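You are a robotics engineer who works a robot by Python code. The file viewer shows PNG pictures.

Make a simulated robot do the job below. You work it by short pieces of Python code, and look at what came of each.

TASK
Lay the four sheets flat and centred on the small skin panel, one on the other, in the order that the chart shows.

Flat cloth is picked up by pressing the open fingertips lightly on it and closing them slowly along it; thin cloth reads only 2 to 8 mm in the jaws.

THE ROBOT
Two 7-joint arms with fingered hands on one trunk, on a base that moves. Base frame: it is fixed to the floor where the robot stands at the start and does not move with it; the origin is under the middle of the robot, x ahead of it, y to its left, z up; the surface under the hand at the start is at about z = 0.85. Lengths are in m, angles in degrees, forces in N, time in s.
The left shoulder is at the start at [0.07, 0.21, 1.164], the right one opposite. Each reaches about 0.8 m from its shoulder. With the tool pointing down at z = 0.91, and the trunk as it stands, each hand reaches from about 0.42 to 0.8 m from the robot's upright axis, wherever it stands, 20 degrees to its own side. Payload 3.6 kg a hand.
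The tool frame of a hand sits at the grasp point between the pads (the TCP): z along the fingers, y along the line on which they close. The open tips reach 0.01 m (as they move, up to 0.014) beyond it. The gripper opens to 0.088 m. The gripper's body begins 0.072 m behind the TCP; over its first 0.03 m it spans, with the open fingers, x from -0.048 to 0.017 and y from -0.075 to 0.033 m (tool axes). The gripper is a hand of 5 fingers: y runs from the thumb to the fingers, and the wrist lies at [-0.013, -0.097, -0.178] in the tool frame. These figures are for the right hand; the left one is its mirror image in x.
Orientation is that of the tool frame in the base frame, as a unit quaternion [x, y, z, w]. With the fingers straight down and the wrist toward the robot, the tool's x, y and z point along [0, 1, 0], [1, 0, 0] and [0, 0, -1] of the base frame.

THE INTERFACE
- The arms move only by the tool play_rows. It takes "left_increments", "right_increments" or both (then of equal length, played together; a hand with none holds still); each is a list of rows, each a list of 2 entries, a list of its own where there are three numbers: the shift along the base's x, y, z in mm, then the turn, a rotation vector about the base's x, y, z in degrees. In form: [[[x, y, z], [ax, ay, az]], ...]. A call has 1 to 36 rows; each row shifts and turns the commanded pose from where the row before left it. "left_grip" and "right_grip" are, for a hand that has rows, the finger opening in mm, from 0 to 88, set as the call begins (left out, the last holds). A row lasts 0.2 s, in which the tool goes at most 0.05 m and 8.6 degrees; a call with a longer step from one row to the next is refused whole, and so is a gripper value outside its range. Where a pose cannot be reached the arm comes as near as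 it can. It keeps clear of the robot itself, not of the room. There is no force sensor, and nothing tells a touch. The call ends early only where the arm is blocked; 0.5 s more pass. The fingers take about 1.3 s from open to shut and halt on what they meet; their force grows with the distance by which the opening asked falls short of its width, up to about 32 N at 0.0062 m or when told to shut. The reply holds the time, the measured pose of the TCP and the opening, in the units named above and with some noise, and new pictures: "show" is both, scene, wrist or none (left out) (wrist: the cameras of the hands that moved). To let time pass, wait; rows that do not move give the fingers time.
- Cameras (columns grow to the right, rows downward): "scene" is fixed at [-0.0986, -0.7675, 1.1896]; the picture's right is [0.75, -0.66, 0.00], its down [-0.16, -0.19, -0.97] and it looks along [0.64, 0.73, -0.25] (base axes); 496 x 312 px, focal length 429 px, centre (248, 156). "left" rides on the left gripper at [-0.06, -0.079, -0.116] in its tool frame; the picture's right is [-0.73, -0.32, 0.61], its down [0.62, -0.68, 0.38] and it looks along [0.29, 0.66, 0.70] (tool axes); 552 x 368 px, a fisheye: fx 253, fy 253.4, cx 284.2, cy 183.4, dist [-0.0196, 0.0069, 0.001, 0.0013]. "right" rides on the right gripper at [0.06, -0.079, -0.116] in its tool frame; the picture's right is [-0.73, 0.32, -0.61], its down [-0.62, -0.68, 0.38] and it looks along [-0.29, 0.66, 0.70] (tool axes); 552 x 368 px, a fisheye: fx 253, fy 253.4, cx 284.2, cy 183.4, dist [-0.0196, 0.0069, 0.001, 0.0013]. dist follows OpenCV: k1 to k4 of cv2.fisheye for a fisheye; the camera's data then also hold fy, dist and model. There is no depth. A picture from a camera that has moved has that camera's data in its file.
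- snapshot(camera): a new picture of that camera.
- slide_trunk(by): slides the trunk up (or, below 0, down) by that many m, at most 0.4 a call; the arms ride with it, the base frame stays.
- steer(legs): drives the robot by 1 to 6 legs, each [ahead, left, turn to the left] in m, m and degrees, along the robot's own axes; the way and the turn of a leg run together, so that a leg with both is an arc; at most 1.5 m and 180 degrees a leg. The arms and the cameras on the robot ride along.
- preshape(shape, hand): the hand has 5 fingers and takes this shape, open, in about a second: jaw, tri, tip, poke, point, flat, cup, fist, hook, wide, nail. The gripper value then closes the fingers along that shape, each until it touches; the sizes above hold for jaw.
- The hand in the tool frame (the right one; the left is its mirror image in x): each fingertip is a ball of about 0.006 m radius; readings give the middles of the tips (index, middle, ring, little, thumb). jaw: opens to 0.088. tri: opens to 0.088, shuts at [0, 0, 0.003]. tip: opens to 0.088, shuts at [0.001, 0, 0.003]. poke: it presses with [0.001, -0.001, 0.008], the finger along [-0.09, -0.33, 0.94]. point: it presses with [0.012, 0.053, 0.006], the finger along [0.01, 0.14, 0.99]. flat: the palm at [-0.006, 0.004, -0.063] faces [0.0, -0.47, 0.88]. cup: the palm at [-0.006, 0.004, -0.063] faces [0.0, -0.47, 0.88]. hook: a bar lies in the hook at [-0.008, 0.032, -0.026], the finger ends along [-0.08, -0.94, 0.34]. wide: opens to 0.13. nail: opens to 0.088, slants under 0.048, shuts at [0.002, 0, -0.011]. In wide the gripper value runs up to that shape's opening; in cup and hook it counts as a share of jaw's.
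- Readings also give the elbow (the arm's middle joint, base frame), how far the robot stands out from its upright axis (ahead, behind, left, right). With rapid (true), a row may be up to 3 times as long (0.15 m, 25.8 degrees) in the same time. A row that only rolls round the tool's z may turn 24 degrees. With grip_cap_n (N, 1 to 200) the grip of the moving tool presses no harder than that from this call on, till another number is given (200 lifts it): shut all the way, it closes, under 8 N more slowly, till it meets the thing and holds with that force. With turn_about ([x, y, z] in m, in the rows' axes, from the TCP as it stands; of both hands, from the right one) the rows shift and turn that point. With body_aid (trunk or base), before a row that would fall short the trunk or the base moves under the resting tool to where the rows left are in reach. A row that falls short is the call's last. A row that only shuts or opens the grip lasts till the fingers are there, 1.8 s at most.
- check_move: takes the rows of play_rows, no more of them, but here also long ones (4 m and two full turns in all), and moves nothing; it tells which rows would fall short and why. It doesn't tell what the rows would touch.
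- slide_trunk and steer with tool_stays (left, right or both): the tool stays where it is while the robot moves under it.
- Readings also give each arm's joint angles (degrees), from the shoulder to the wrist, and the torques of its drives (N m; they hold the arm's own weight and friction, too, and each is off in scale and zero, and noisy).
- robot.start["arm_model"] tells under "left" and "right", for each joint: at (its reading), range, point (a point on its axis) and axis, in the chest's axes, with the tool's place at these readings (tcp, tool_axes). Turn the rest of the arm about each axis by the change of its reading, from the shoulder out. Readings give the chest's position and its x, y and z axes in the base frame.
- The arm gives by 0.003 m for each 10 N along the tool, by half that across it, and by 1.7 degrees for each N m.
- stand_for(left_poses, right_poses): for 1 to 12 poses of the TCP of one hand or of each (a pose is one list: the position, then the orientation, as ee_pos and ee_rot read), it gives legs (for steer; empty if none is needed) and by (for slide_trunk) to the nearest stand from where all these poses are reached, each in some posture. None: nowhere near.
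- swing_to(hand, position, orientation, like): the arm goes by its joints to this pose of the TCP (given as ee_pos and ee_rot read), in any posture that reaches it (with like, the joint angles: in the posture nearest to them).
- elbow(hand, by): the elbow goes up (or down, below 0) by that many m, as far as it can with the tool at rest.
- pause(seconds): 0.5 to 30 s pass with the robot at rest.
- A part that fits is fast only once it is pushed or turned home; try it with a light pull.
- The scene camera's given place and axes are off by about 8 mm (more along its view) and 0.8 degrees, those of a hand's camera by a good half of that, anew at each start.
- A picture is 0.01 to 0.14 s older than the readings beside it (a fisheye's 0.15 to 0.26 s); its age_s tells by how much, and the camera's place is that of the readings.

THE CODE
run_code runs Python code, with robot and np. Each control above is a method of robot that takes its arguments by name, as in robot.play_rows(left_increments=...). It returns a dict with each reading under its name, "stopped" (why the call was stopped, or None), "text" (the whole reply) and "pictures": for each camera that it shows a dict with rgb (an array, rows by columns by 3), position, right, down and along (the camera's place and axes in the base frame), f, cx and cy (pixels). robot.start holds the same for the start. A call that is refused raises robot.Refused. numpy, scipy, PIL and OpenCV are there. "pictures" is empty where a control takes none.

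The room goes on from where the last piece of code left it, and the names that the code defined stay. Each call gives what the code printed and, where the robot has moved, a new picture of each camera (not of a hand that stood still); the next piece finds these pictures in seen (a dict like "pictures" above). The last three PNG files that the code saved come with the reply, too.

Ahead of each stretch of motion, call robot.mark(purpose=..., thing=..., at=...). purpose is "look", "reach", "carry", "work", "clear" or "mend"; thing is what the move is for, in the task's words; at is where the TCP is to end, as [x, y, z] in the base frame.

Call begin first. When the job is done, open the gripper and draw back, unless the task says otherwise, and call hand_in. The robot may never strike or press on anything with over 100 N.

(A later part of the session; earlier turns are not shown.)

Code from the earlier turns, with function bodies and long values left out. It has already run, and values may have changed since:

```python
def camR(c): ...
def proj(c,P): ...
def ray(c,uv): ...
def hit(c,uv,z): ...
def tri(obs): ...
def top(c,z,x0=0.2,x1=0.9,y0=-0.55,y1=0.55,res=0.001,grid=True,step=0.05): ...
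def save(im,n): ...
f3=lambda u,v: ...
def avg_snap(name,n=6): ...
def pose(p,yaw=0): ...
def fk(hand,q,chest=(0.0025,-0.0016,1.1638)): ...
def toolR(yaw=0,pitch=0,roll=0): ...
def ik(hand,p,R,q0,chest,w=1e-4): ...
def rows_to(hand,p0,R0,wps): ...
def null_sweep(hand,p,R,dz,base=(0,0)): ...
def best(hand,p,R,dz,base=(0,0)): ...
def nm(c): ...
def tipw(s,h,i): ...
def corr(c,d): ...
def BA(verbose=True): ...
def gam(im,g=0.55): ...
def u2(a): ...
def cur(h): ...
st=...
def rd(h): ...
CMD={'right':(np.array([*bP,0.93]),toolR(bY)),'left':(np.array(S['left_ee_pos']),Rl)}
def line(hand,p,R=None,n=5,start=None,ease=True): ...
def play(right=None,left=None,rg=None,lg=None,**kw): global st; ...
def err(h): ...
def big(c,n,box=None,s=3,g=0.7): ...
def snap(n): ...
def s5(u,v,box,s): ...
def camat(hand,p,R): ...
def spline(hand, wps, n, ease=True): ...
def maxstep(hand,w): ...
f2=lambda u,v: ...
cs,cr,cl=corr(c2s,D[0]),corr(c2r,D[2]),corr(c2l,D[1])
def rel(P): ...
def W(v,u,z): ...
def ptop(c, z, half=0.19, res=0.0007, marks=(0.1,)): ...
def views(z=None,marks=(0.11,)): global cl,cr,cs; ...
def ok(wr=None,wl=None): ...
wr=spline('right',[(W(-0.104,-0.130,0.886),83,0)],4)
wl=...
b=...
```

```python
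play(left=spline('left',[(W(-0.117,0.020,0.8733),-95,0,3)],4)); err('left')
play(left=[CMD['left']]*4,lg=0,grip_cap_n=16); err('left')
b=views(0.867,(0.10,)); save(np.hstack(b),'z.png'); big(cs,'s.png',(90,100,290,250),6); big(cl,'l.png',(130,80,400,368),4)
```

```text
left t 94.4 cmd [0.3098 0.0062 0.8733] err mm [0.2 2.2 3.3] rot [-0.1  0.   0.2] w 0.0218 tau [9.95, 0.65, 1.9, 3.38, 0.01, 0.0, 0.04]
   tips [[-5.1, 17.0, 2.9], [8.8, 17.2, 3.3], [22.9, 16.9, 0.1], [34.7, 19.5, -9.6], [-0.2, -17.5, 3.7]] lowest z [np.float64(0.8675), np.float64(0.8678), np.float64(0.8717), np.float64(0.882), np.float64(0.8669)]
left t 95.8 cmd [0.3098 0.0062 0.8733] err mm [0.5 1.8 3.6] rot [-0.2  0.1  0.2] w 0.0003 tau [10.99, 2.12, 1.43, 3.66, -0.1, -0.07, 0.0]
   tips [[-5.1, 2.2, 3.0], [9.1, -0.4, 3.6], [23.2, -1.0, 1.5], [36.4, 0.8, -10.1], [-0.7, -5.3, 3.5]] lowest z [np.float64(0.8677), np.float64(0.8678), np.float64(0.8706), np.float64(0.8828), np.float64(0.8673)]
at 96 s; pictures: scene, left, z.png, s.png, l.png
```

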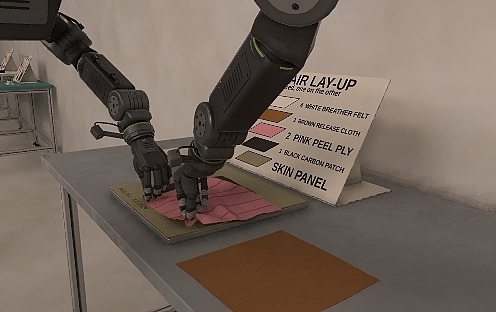

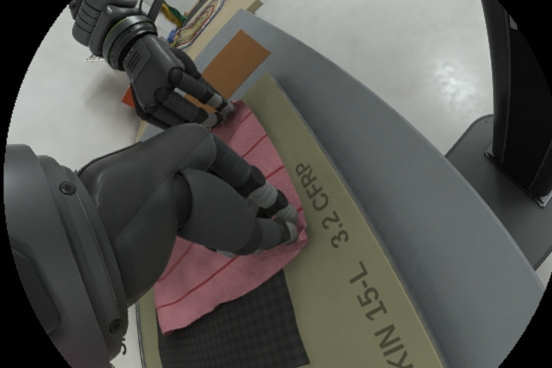

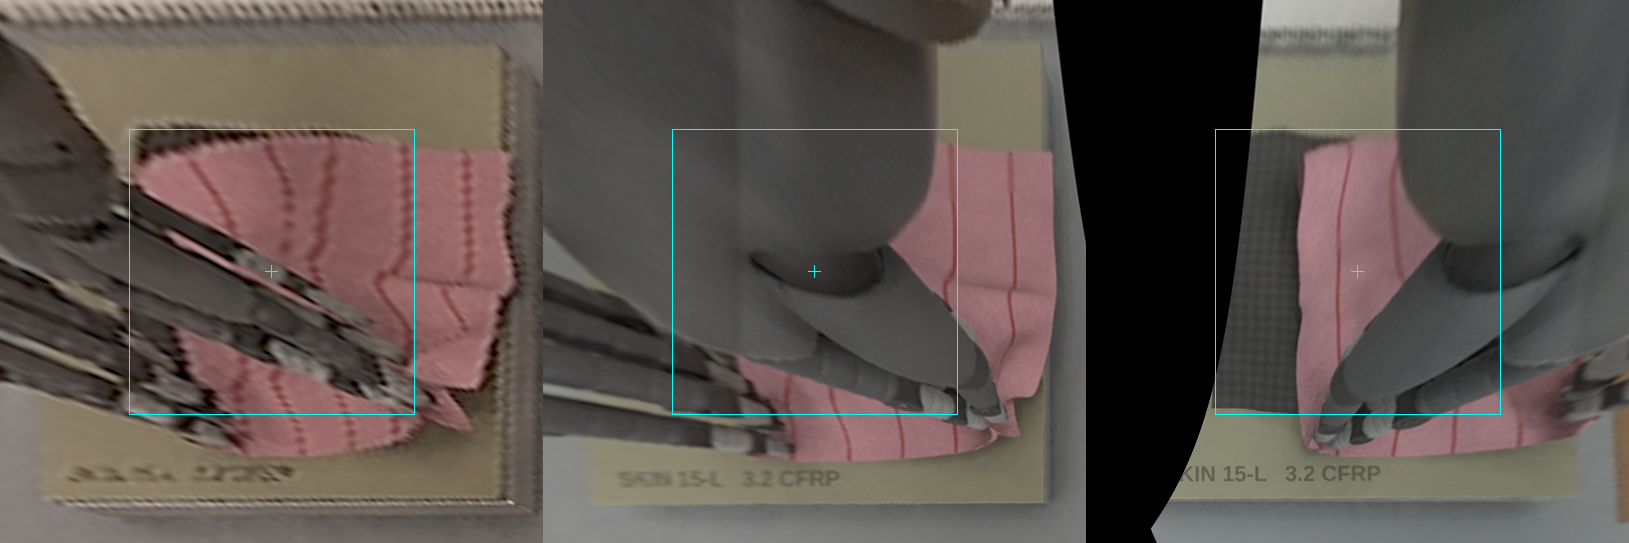

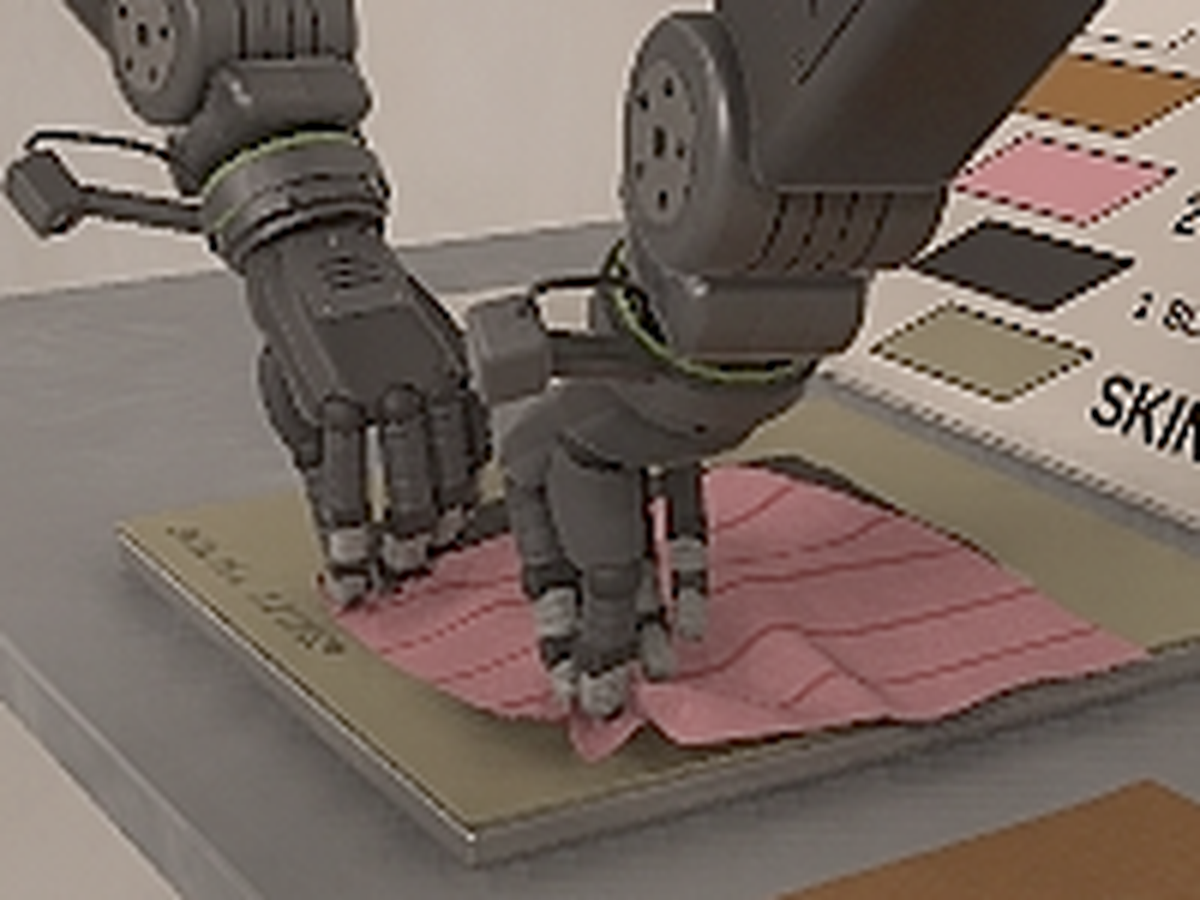

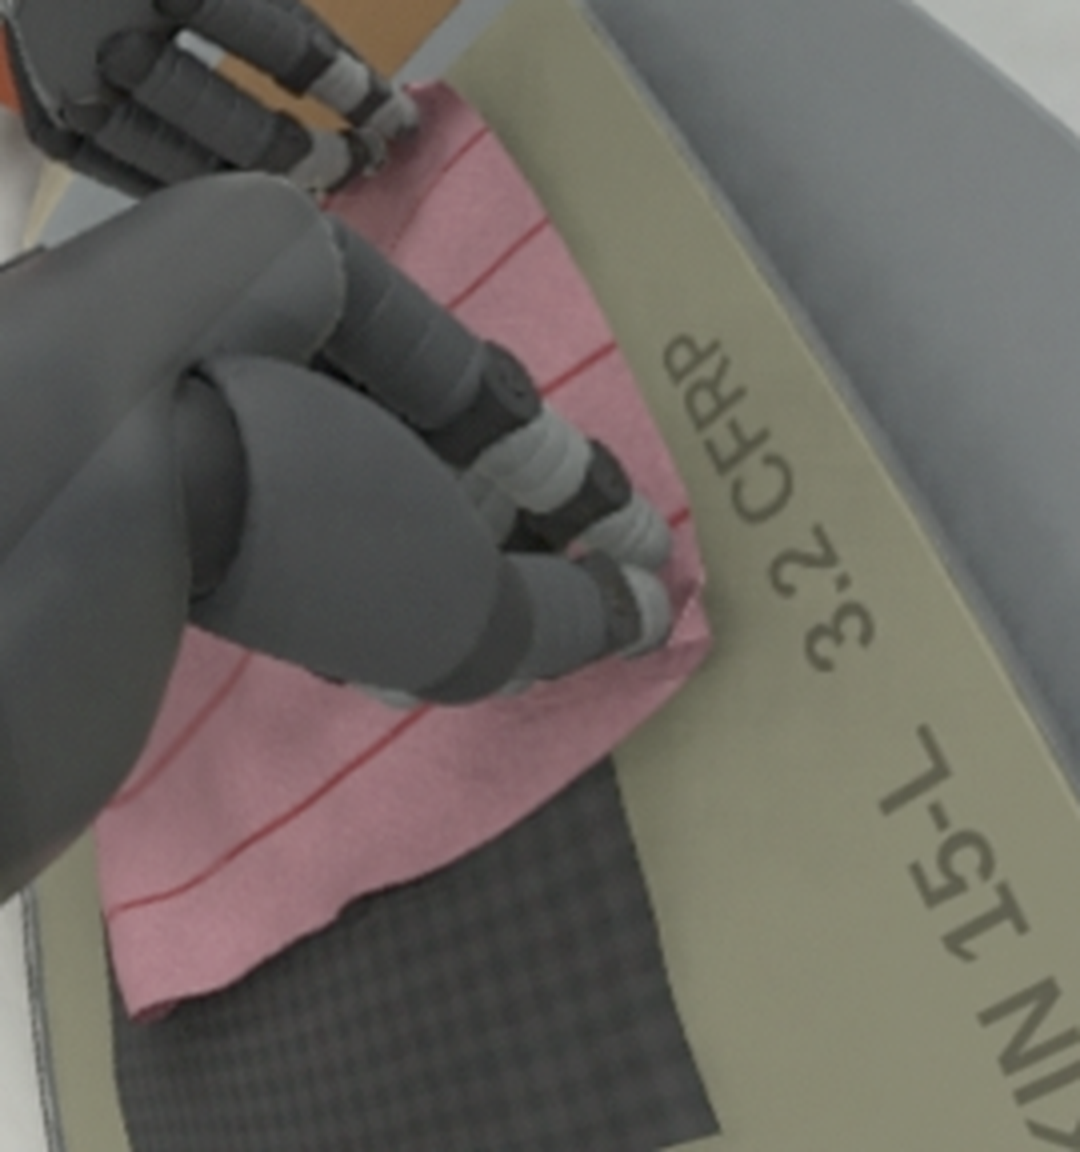

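```python
robot.mark(purpose='carry',thing='pink peel ply',at=W(-0.094,0.076,0.885))
wr=spline('right',[(W(-0.100,-0.130,0.915),83,0)],6)
wl=spline('left',[(W(-0.103,0.020,0.914),-96,0,0)],6)
if ok(wr,wl):
    play(right=wr,left=wl); err('right'); err('left')
    b=views(0.867,(0.10,)); big(cr,'r.png',None,2); big(cs,'s.png',(90,100,290,250),6); big(cl,'l.png',None,2)
```

```text
every row is in reach
right t 97.8 cmd [ 0.3089 -0.1447  0.915 ] err mm [-0.2  0.4  0.1] rot [0.1 0.2 0.1] w 0.0002 tau [7.83, 1.85, 3.51, 2.75, 0.03, 0.47, 0.13]
   tips [[3.4, 2.3, 3.7], [-10.1, 1.3, 2.6], [-22.8, -1.4, -0.6], [-35.6, 0.2, -10.1], [-0.6, -6.7, 2.8]] lowest z [np.float64(0.9054), np.float64(0.9065), np.float64(0.9096), np.float64(0.9191), np.float64(0.9063)]
left t 97.8 cmd [0.3237 0.0046 0.914 ] err mm [1.5 1.1 1.7] rot [ 0.1 -0.   0.2] w 0.0003 tau [13.49, 1.5, 3.0, 4.33, 0.2, 0.22, 0.02]
   tips [[-4.8, 1.1, 2.9], [8.5, 0.6, 2.3], [22.6, 1.8, 0.5], [35.6, 4.4, -9.6], [0.1, 1.8, 1.7]] lowest z [np.float64(0.9068), np.float64(0.9074), np.float64(0.9092), np.float64(0.9193), np.float64(0.908)]
at 98 s; pictures: scene, right, left, r.png, s.png, l.png
```

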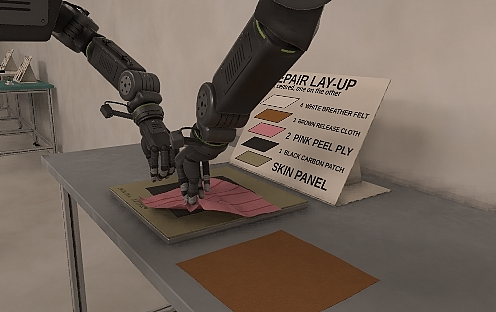

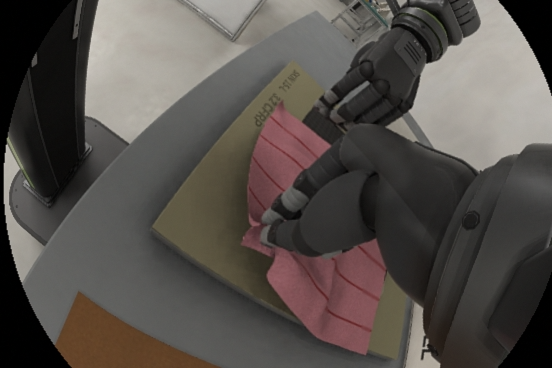

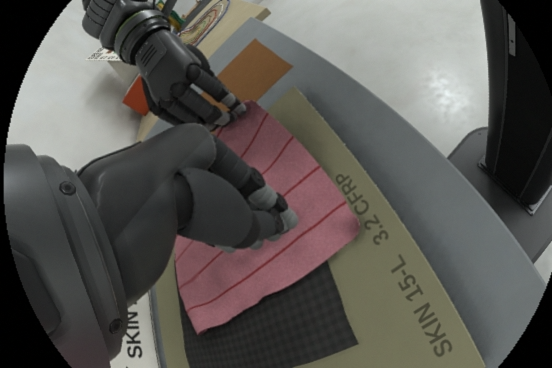

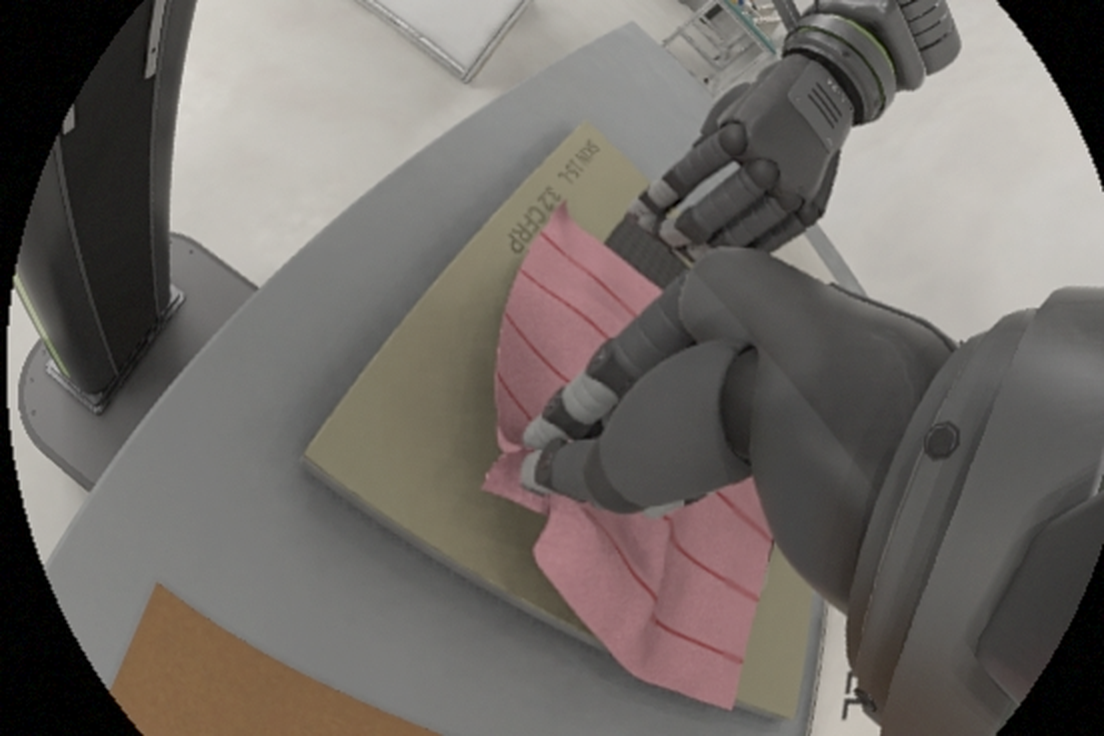

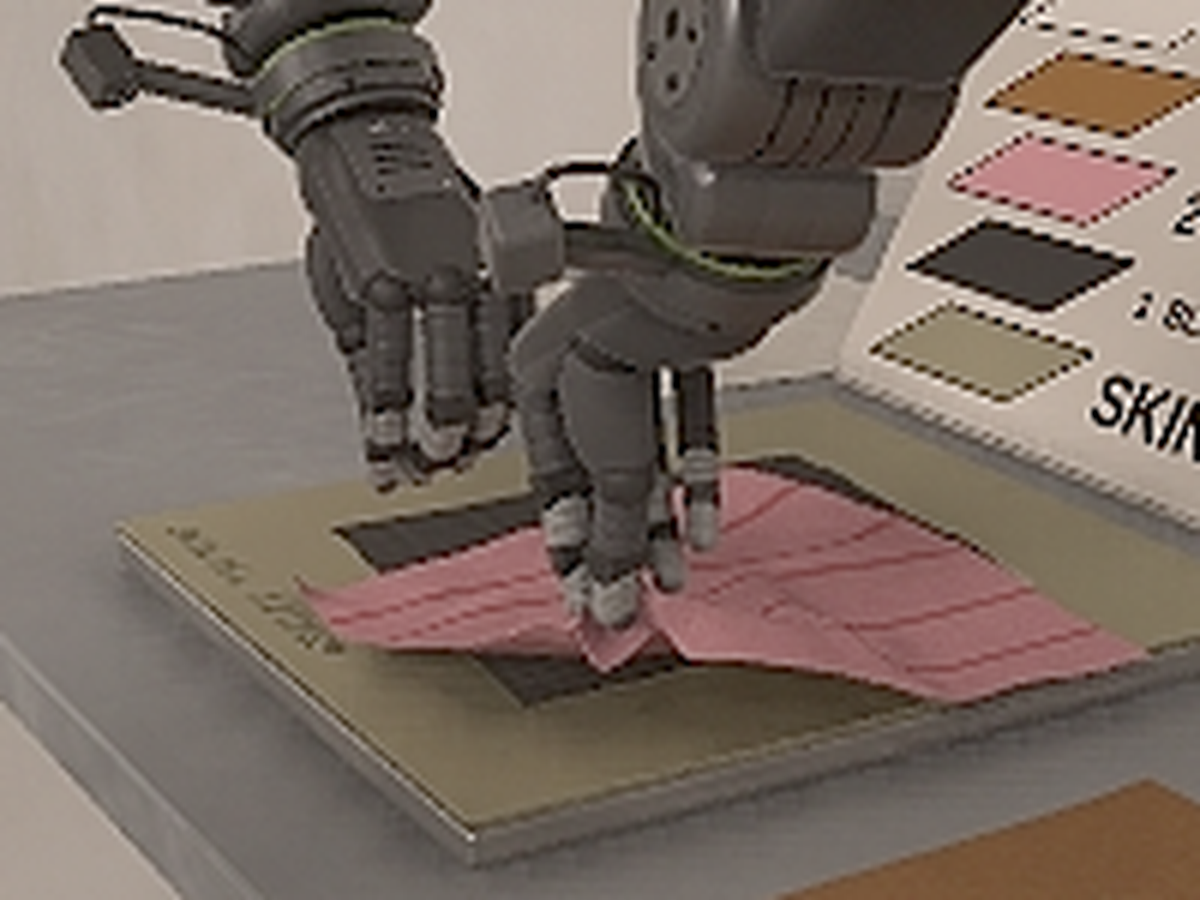

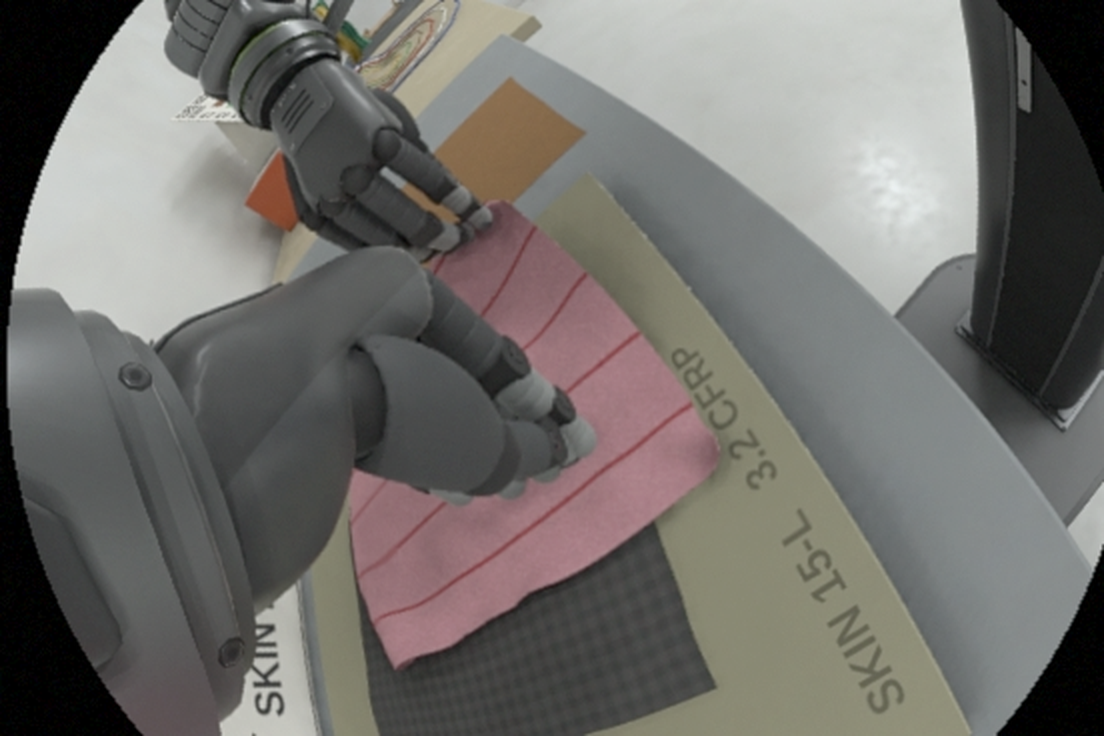

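```python
P,e=tri([(cr,f2(566,199)),(cl,f2(719,452)),(cs,s5(297,577,(90,100),6))]); print(rel(P),e)
P,e=tri([(cr,f2(541,232)),(cl,f2(692,404)),(cs,s5(328,622,(90,100),6))]); print('s1',rel(P),e)
P,e=tri([(cr,f2(521,268)),(cl,f2(640,333))]); print('s2',rel(P),e)
print([rel(hit(cl,f2(*u),0.8675)) for u in [(657,522),(716,687),(600,560)]], rel(hit(cs,s5(527,707,(90,100),6),0.8665)))
save(np.hstack(b),'z.png')
```

```text
[-0.1354  0.0352  0.8785] [array([0.3, 1.3]), array([ 0.7, -0.5]), array([-0.5, -0.3])]
s1 [-0.1344  0.0091  0.8694] [array([0.6, 0.8]), array([ 0.7, -0.5]), array([-0.3, -0.1])]
s2 [-0.1329 -0.0287  0.8743] [array([0.7, 0.5]), array([ 0.9, -0.6])]
[array([-0.1009,  0.039 ,  0.8675]), array([-0.0951,  0.1016,  0.8675]), array([-0.0738,  0.0398,  0.8675])] [-0.1074 -0.0902  0.8665]
at 98 s; pictures: z.png
```

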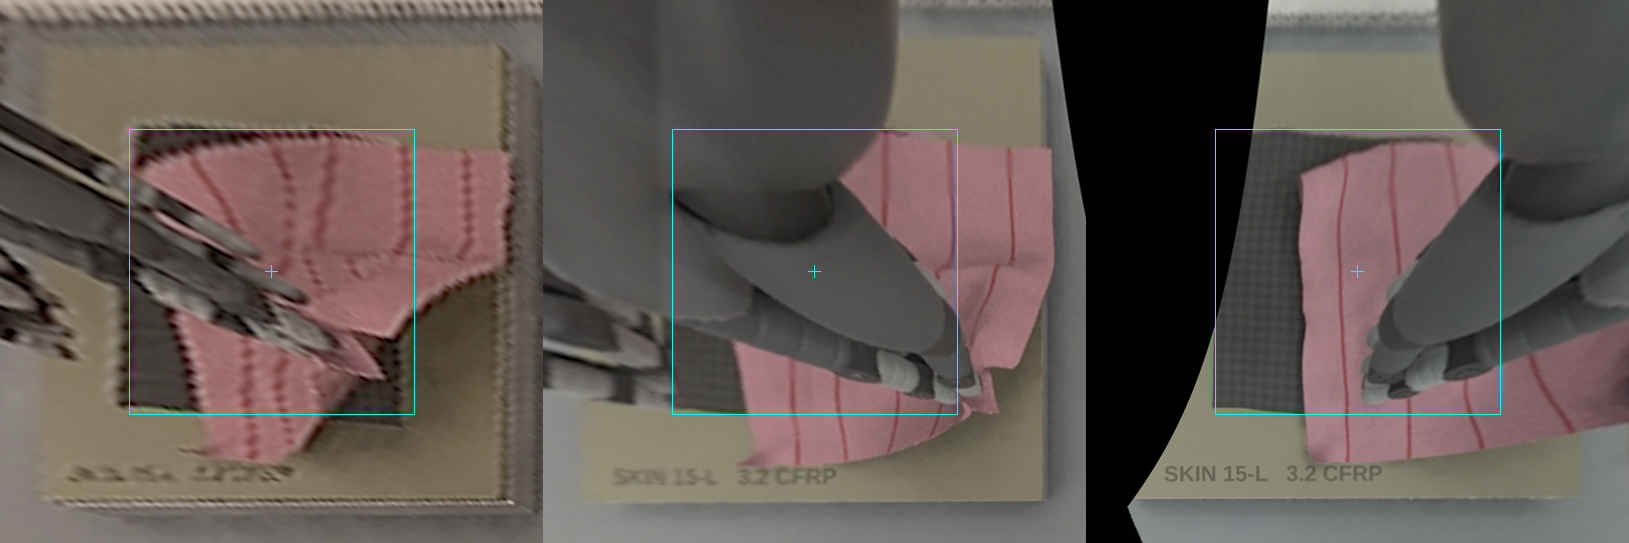

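```python
robot.mark(purpose='mend',thing='pink peel ply',at=W(-0.121,-0.001,0.873))
wr=spline('right',[(W(-0.106,-0.118,0.888),83,0)],7)
wl=spline('left',[(W(-0.119,0.001,0.895),-96,0,3),(W(-0.121,-0.001,0.8728),-96,0,3)],7)
if ok(wr,wl):
    play(right=wr,left=wl,lg=46); err('right'); err('left')
    b=views(0.867,(0.10,)); save(np.hstack(b),'z.png'); big(cs,'s.png',(90,100,290,250),6); big(cl,'l.png',(130,60,420,368),4)
    print([rel(tipw(st,'left',i)) for i in range(5)])
```

```text
every row is in reach
right t 101.0 cmd [ 0.3044 -0.1321  0.888 ] err mm [-0.7 -0.2 -0.2] rot [0.1 0.2 0. ] w 0.0002 tau [8.65, 1.76, 3.27, 2.81, 0.0, 0.46, 0.11]
   tips [[3.4, 2.3, 3.7], [-10.1, 1.3, 2.6], [-22.8, -1.4, -0.6], [-35.6, 0.2, -10.1], [-0.6, -6.7, 2.8]] lowest z [np.float64(0.8781), np.float64(0.8792), np.float64(0.8823), np.float64(0.8918), np.float64(0.879)]
left t 101.0 cmd [ 0.3033 -0.0141  0.8728] err mm [-0.5  1.2  2.9] rot [-0.2  0.1  0.3] w 0.0458 tau [10.43, 0.72, 1.7, 3.5, -0.02, -0.13, 0.02]
   tips [[-5.3, 28.3, 2.8], [10.0, 29.5, 3.1], [23.0, 29.7, -0.2], [35.4, 30.5, -10.6], [0.9, -30.1, 2.3]] lowest z [np.float64(0.8667), np.float64(0.8672), np.float64(0.8712), np.float64(0.8822), np.float64(0.8673)]
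[array([-0.1263, -0.0282,  0.8727]), array([-0.111 , -0.0292,  0.8732]), array([-0.0982, -0.0291,  0.8772]), array([-0.0863, -0.0296,  0.8882]), array([-0.1212,  0.0303,  0.8733])]
at 101 s; pictures: scene, right, left, z.png, s.png, l.png
```

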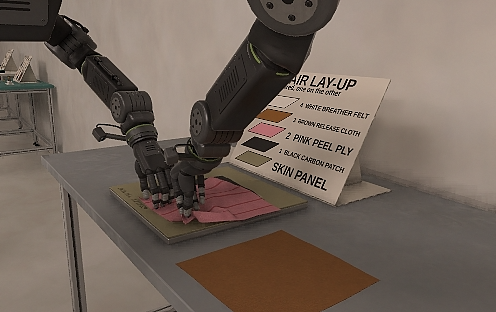

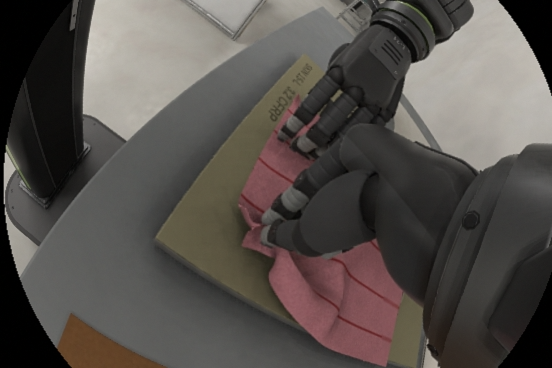

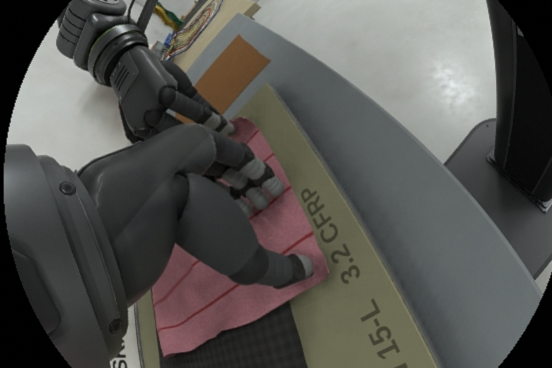

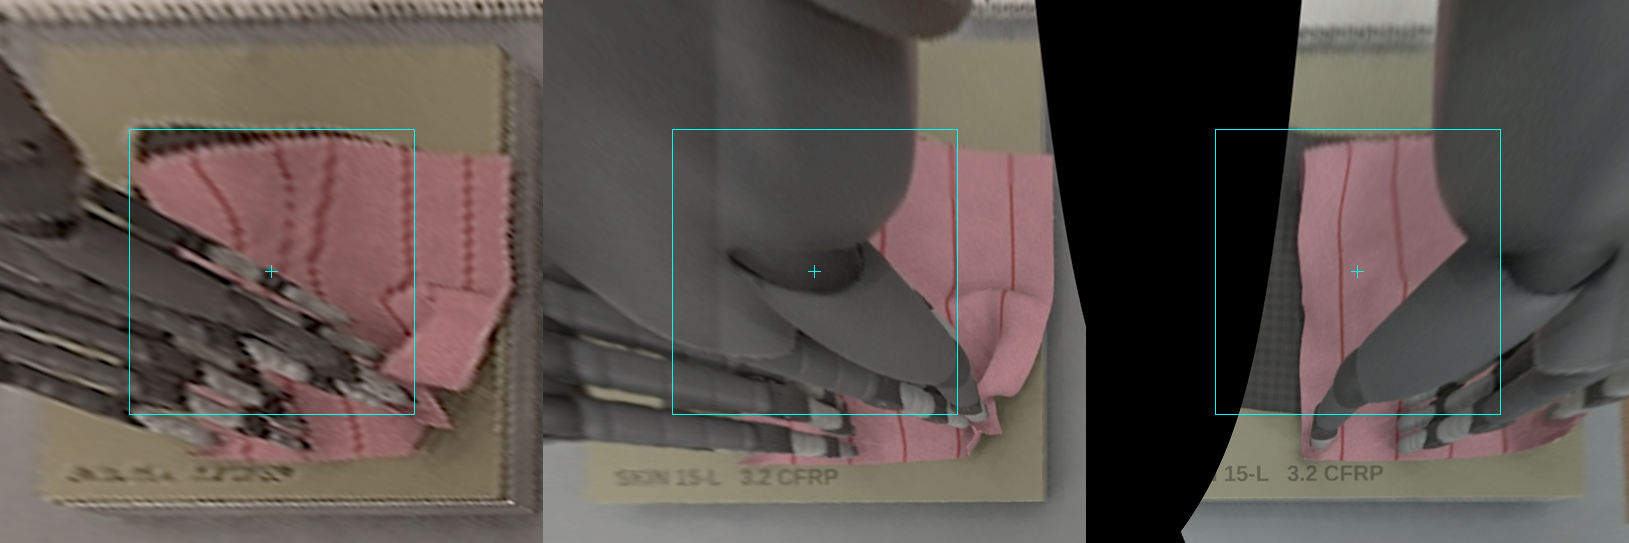

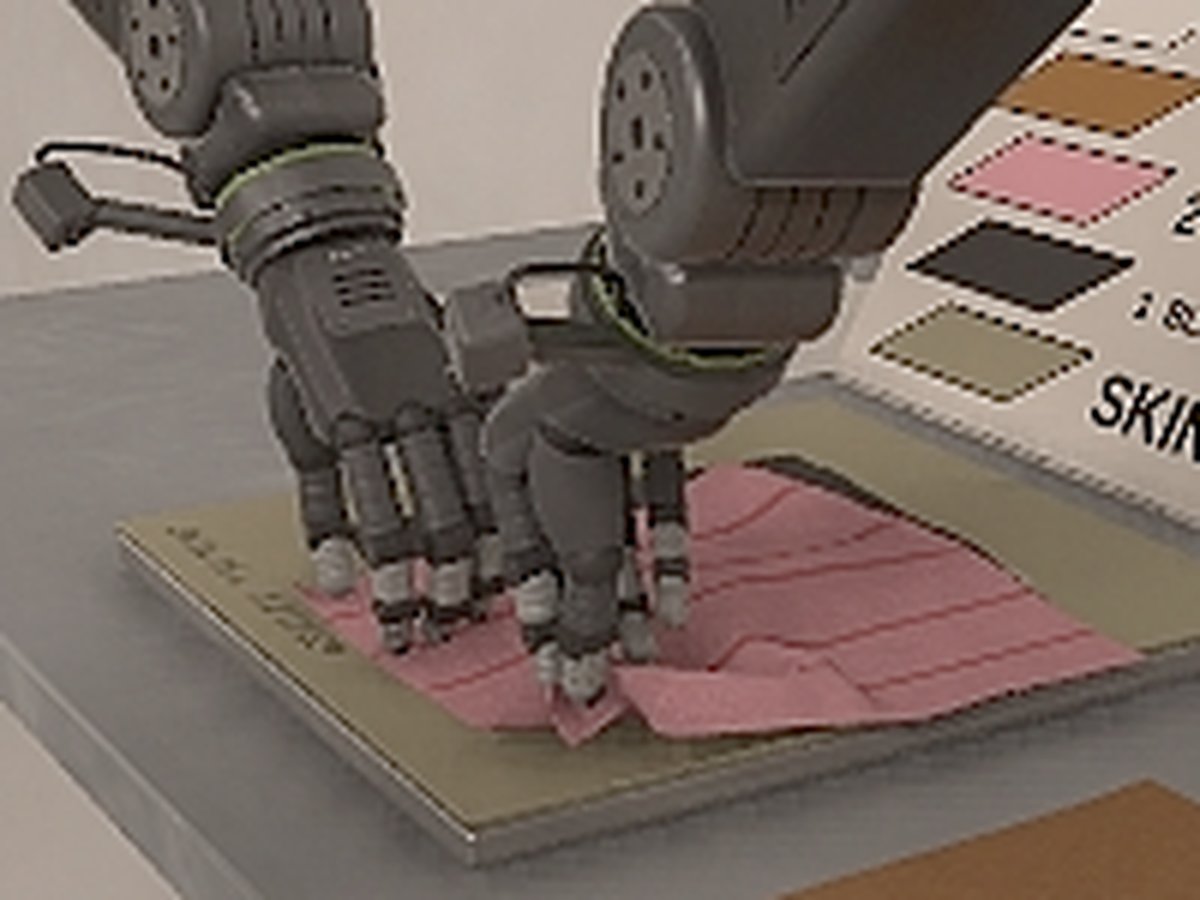

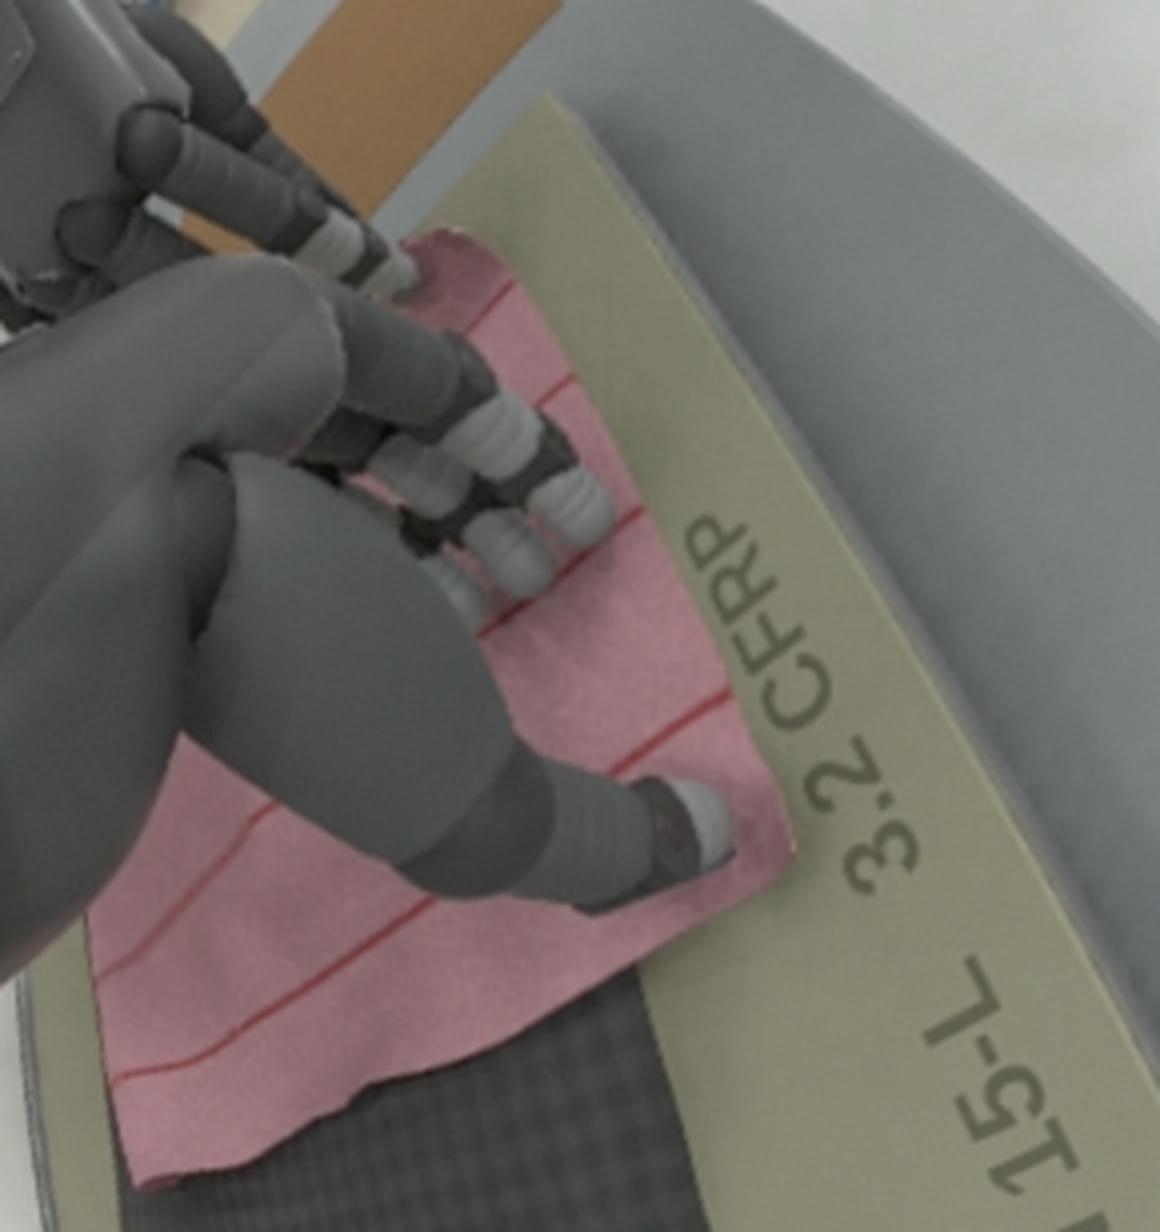

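```python
play(left=spline('left',[(W(-0.121,-0.006,0.8728),-96,0,3)],4),right=spline('right',[(W(-0.106,-0.114,0.888),83,0)],4),lg=0,grip_cap_n=7.5); err('left'); err('right')
a=big(snap('left'),None,(180,120,380,340),4)
play(left=[CMD['left']]*3,right=[CMD['right']]*3,lg=0,rg=0,grip_cap_n=18); err('left'); err('right')
b=views(0.867,(0.10,)); big(cs,'s.png',(90,100,290,250),6); save(np.hstack([a,big(cl,None,(180,120,380,340),4)]),'l.png'); big(cr,'r.png',(180,40,420,300),4)
```

```text
left t 102.6 cmd [ 0.3027 -0.0191  0.8728] err mm [-0.4 -0.1  3.3] rot [-0.2  0.1  0.3] w 0.0148 tau [10.07, 1.84, 0.93, 3.03, -0.13, -0.39, 0.0]
   tips [[-4.7, 13.9, 3.9], [8.8, 10.8, 4.1], [22.8, 9.1, 0.2], [35.9, 10.7, -9.2], [-0.2, -17.1, 3.4]] lowest z [np.float64(0.866), np.float64(0.8665), np.float64(0.8711), np.float64(0.8811), np.float64(0.8666)]
right t 102.6 cmd [ 0.3049 -0.1281  0.888 ] err mm [-0.7 -1.7 -0.8] rot [0.1 0.2 0.1] w 0.0002 tau [8.4, 1.92, 3.5, 2.86, 0.05, 0.49, 0.1]
   tips [[7.6, 3.5, 3.8], [-9.8, 0.7, 4.4], [-22.8, -1.4, -0.6], [-35.6, 0.2, -10.1], [-1.2, -4.1, 3.1]] lowest z [np.float64(0.8774), np.float64(0.8768), np.float64(0.8817), np.float64(0.8912), np.float64(0.8781)]
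left t 103.9 cmd [ 0.3027 -0.0191  0.8728] err mm [-0.2 -0.5  3.7] rot [-0.2  0.1  0.3] w 0.0 tau [9.44, 2.28, 0.5, 2.52, -0.09, -0.54, 0.0]
   tips [[-5.2, 3.1, 4.1], [8.2, -0.1, 4.5], [22.6, -0.6, 0.5], [35.9, 0.3, -9.5], [-0.5, -6.2, 2.6]] lowest z [np.float64(0.8662), np.float64(0.8664), np.float64(0.8711), np.float64(0.8818), np.float64(0.8679)]
right t 103.9 cmd [ 0.3049 -0.1281  0.888 ] err mm [-0.5 -1.7 -0.7] rot [0.1 0.2 0. ] w 0.0002 tau [8.22, 2.15, 3.24, 2.67, 0.0, 0.37, 0.1]
   tips [[6.7, 2.4, 3.9], [-9.8, 0.7, 4.4], [-22.8, -1.4, -0.6], [-35.6, 0.2, -10.1], [-0.4, -4.1, 2.8]] lowest z [np.float64(0.8774), np.float64(0.8769), np.float64(0.8818), np.float64(0.8913), np.float64(0.8785)]
at 104 s; pictures: scene, right, left, s.png, l.png, r.png
```

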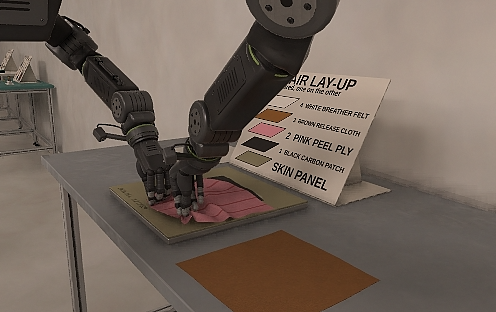

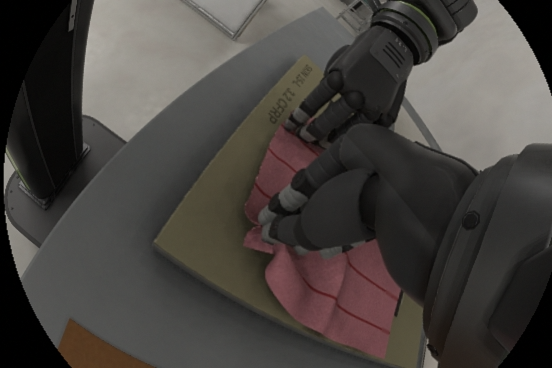

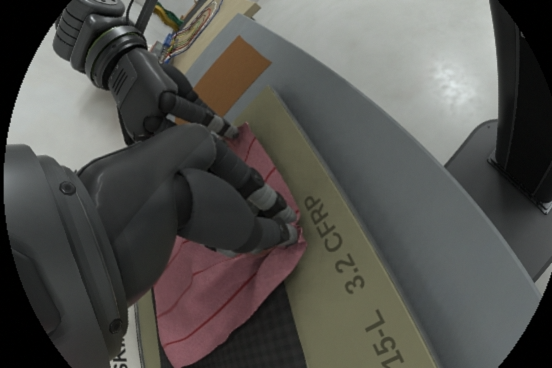

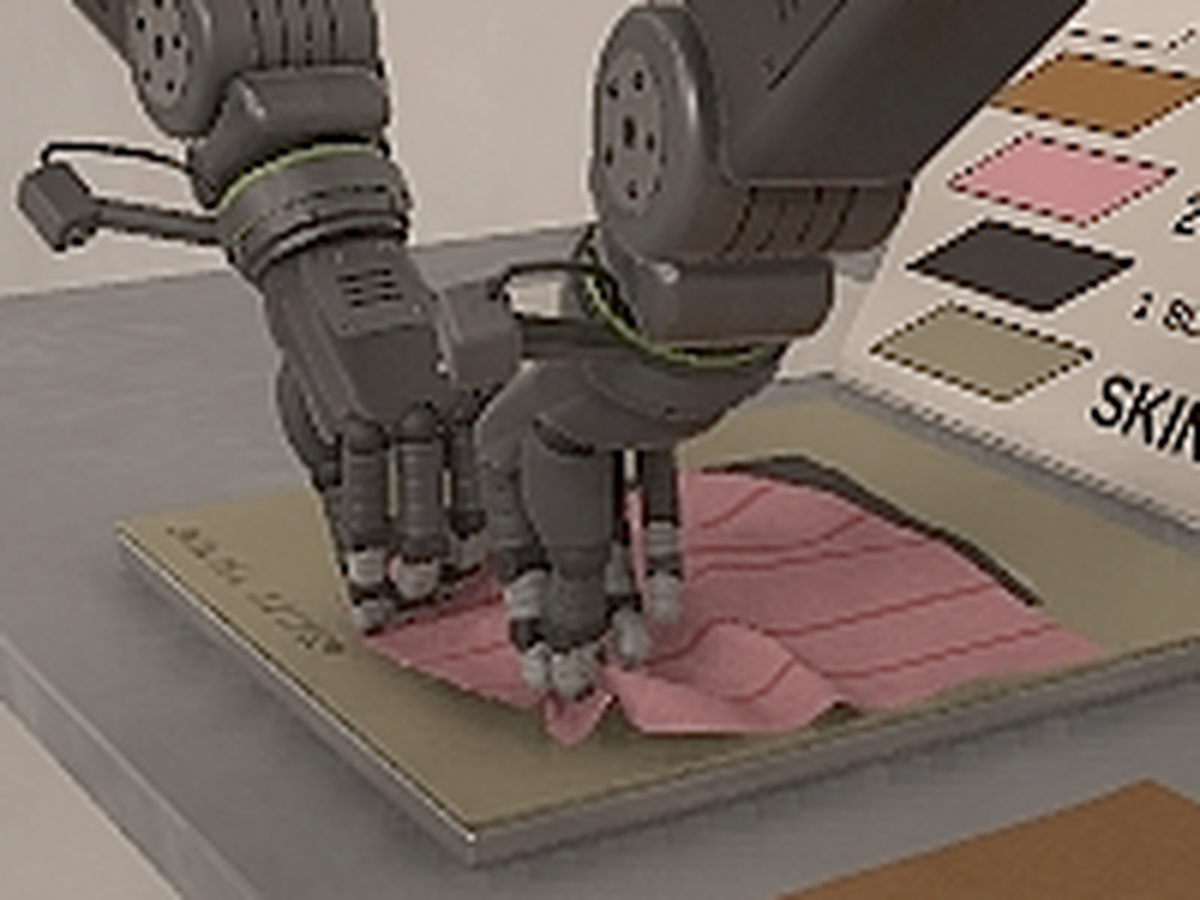

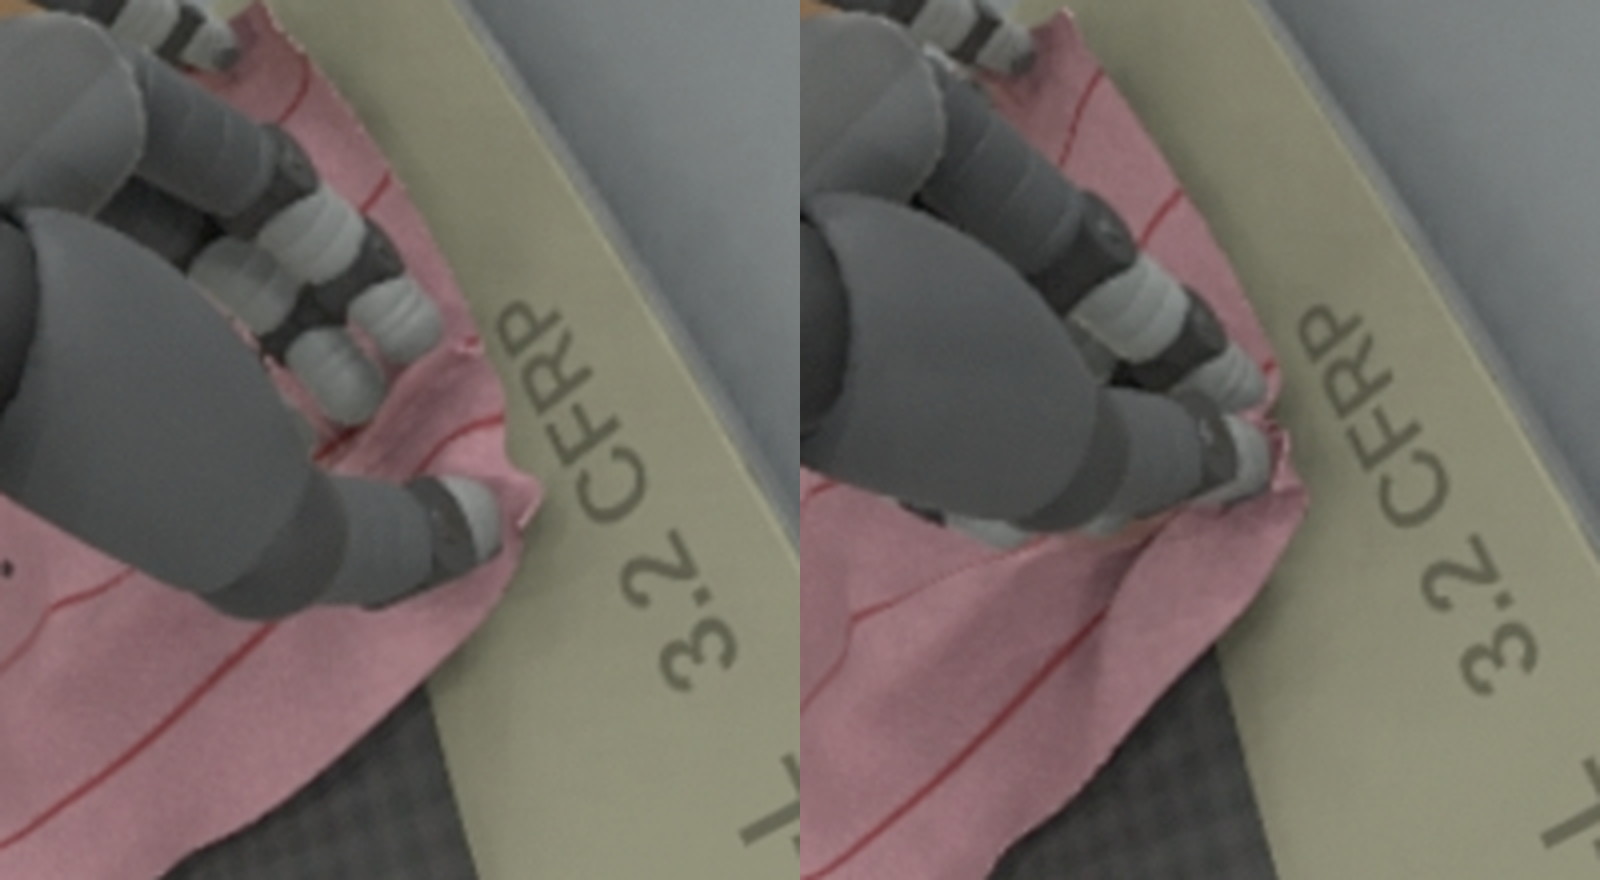

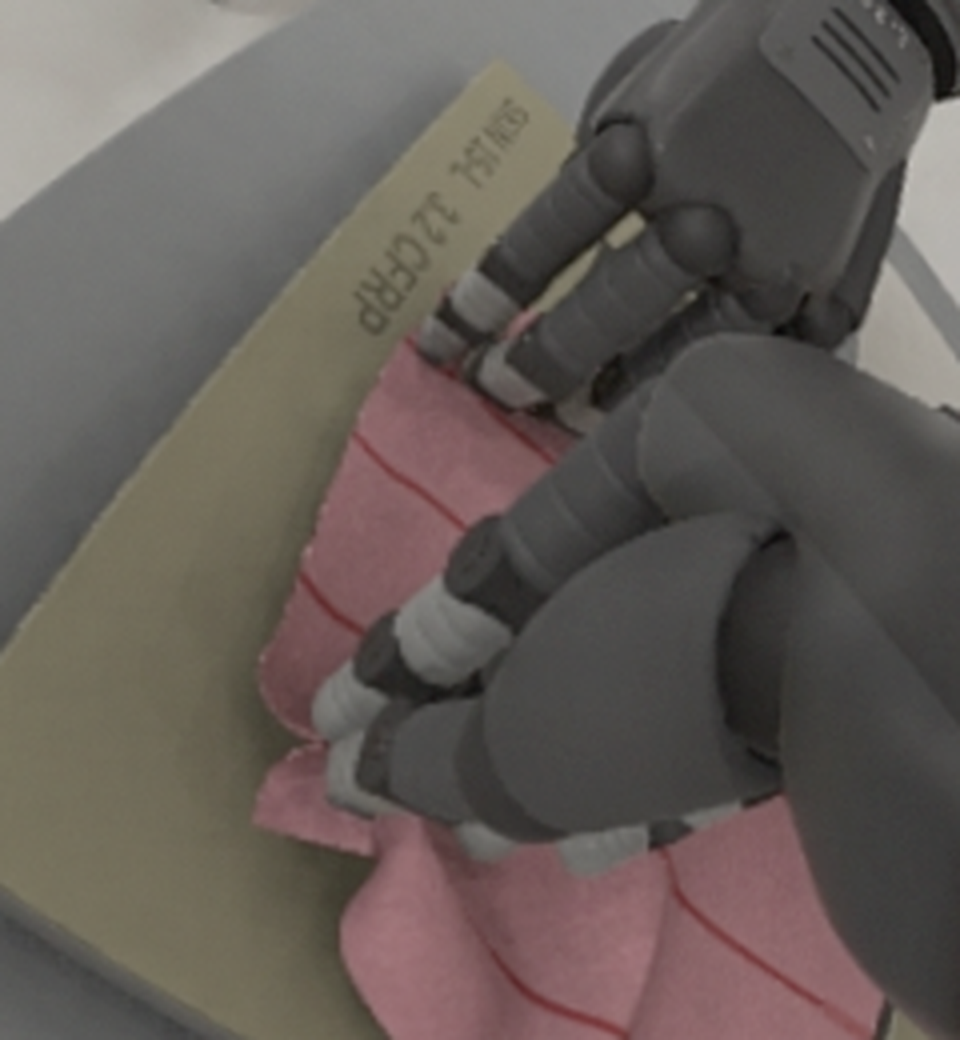

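```python
robot.mark(purpose='carry',thing='pink peel ply',at=W(-0.094,0.06,0.885))
wr=spline('right',[(W(-0.102,-0.114,0.912),83,0)],6)
wl=spline('left',[(W(-0.108,-0.004,0.910),-96,0,0)],6)
if ok(wr,wl):
    play(right=wr,left=wl); err('right'); err('left')
    b=views(0.867,(0.10,)); big(cr,'r.png',None,2); big(cs,'s.png',(90,100,290,250),6); big(cl,'l.png',None,2)
```

```text
every row is in reach
right t 105.8 cmd [ 0.3088 -0.1286  0.912 ] err mm [0.2 0.4 0.3] rot [0.1 0.2 0. ] w 0.0002 tau [8.14, 1.72, 3.49, 2.67, 0.01, 0.4, 0.11]
   tips [[6.7, 2.4, 3.9], [-9.8, 0.7, 4.4], [-22.8, -1.4, -0.6], [-35.6, 0.2, -10.1], [-0.4, -4.1, 2.8]] lowest z [np.float64(0.9024), np.float64(0.9019), np.float64(0.9068), np.float64(0.9163), np.float64(0.9035)]
left t 105.8 cmd [ 0.3159 -0.0187  0.91  ] err mm [-1.   0.9  2.6] rot [-0.  -0.2  0. ] w 0.0 tau [13.86, 1.44, 2.76, 4.42, 0.22, 0.18, -0.04]
   tips [[-5.6, 3.3, 4.2], [8.2, -0.1, 4.5], [22.6, -0.6, 0.5], [35.9, 0.3, -9.5], [-0.5, -6.2, 2.6]] lowest z [np.float64(0.9024), np.float64(0.9021), np.float64(0.9062), np.float64(0.9162), np.float64(0.904)]
at 106 s; pictures: scene, right, left, r.png, s.png, l.png
```

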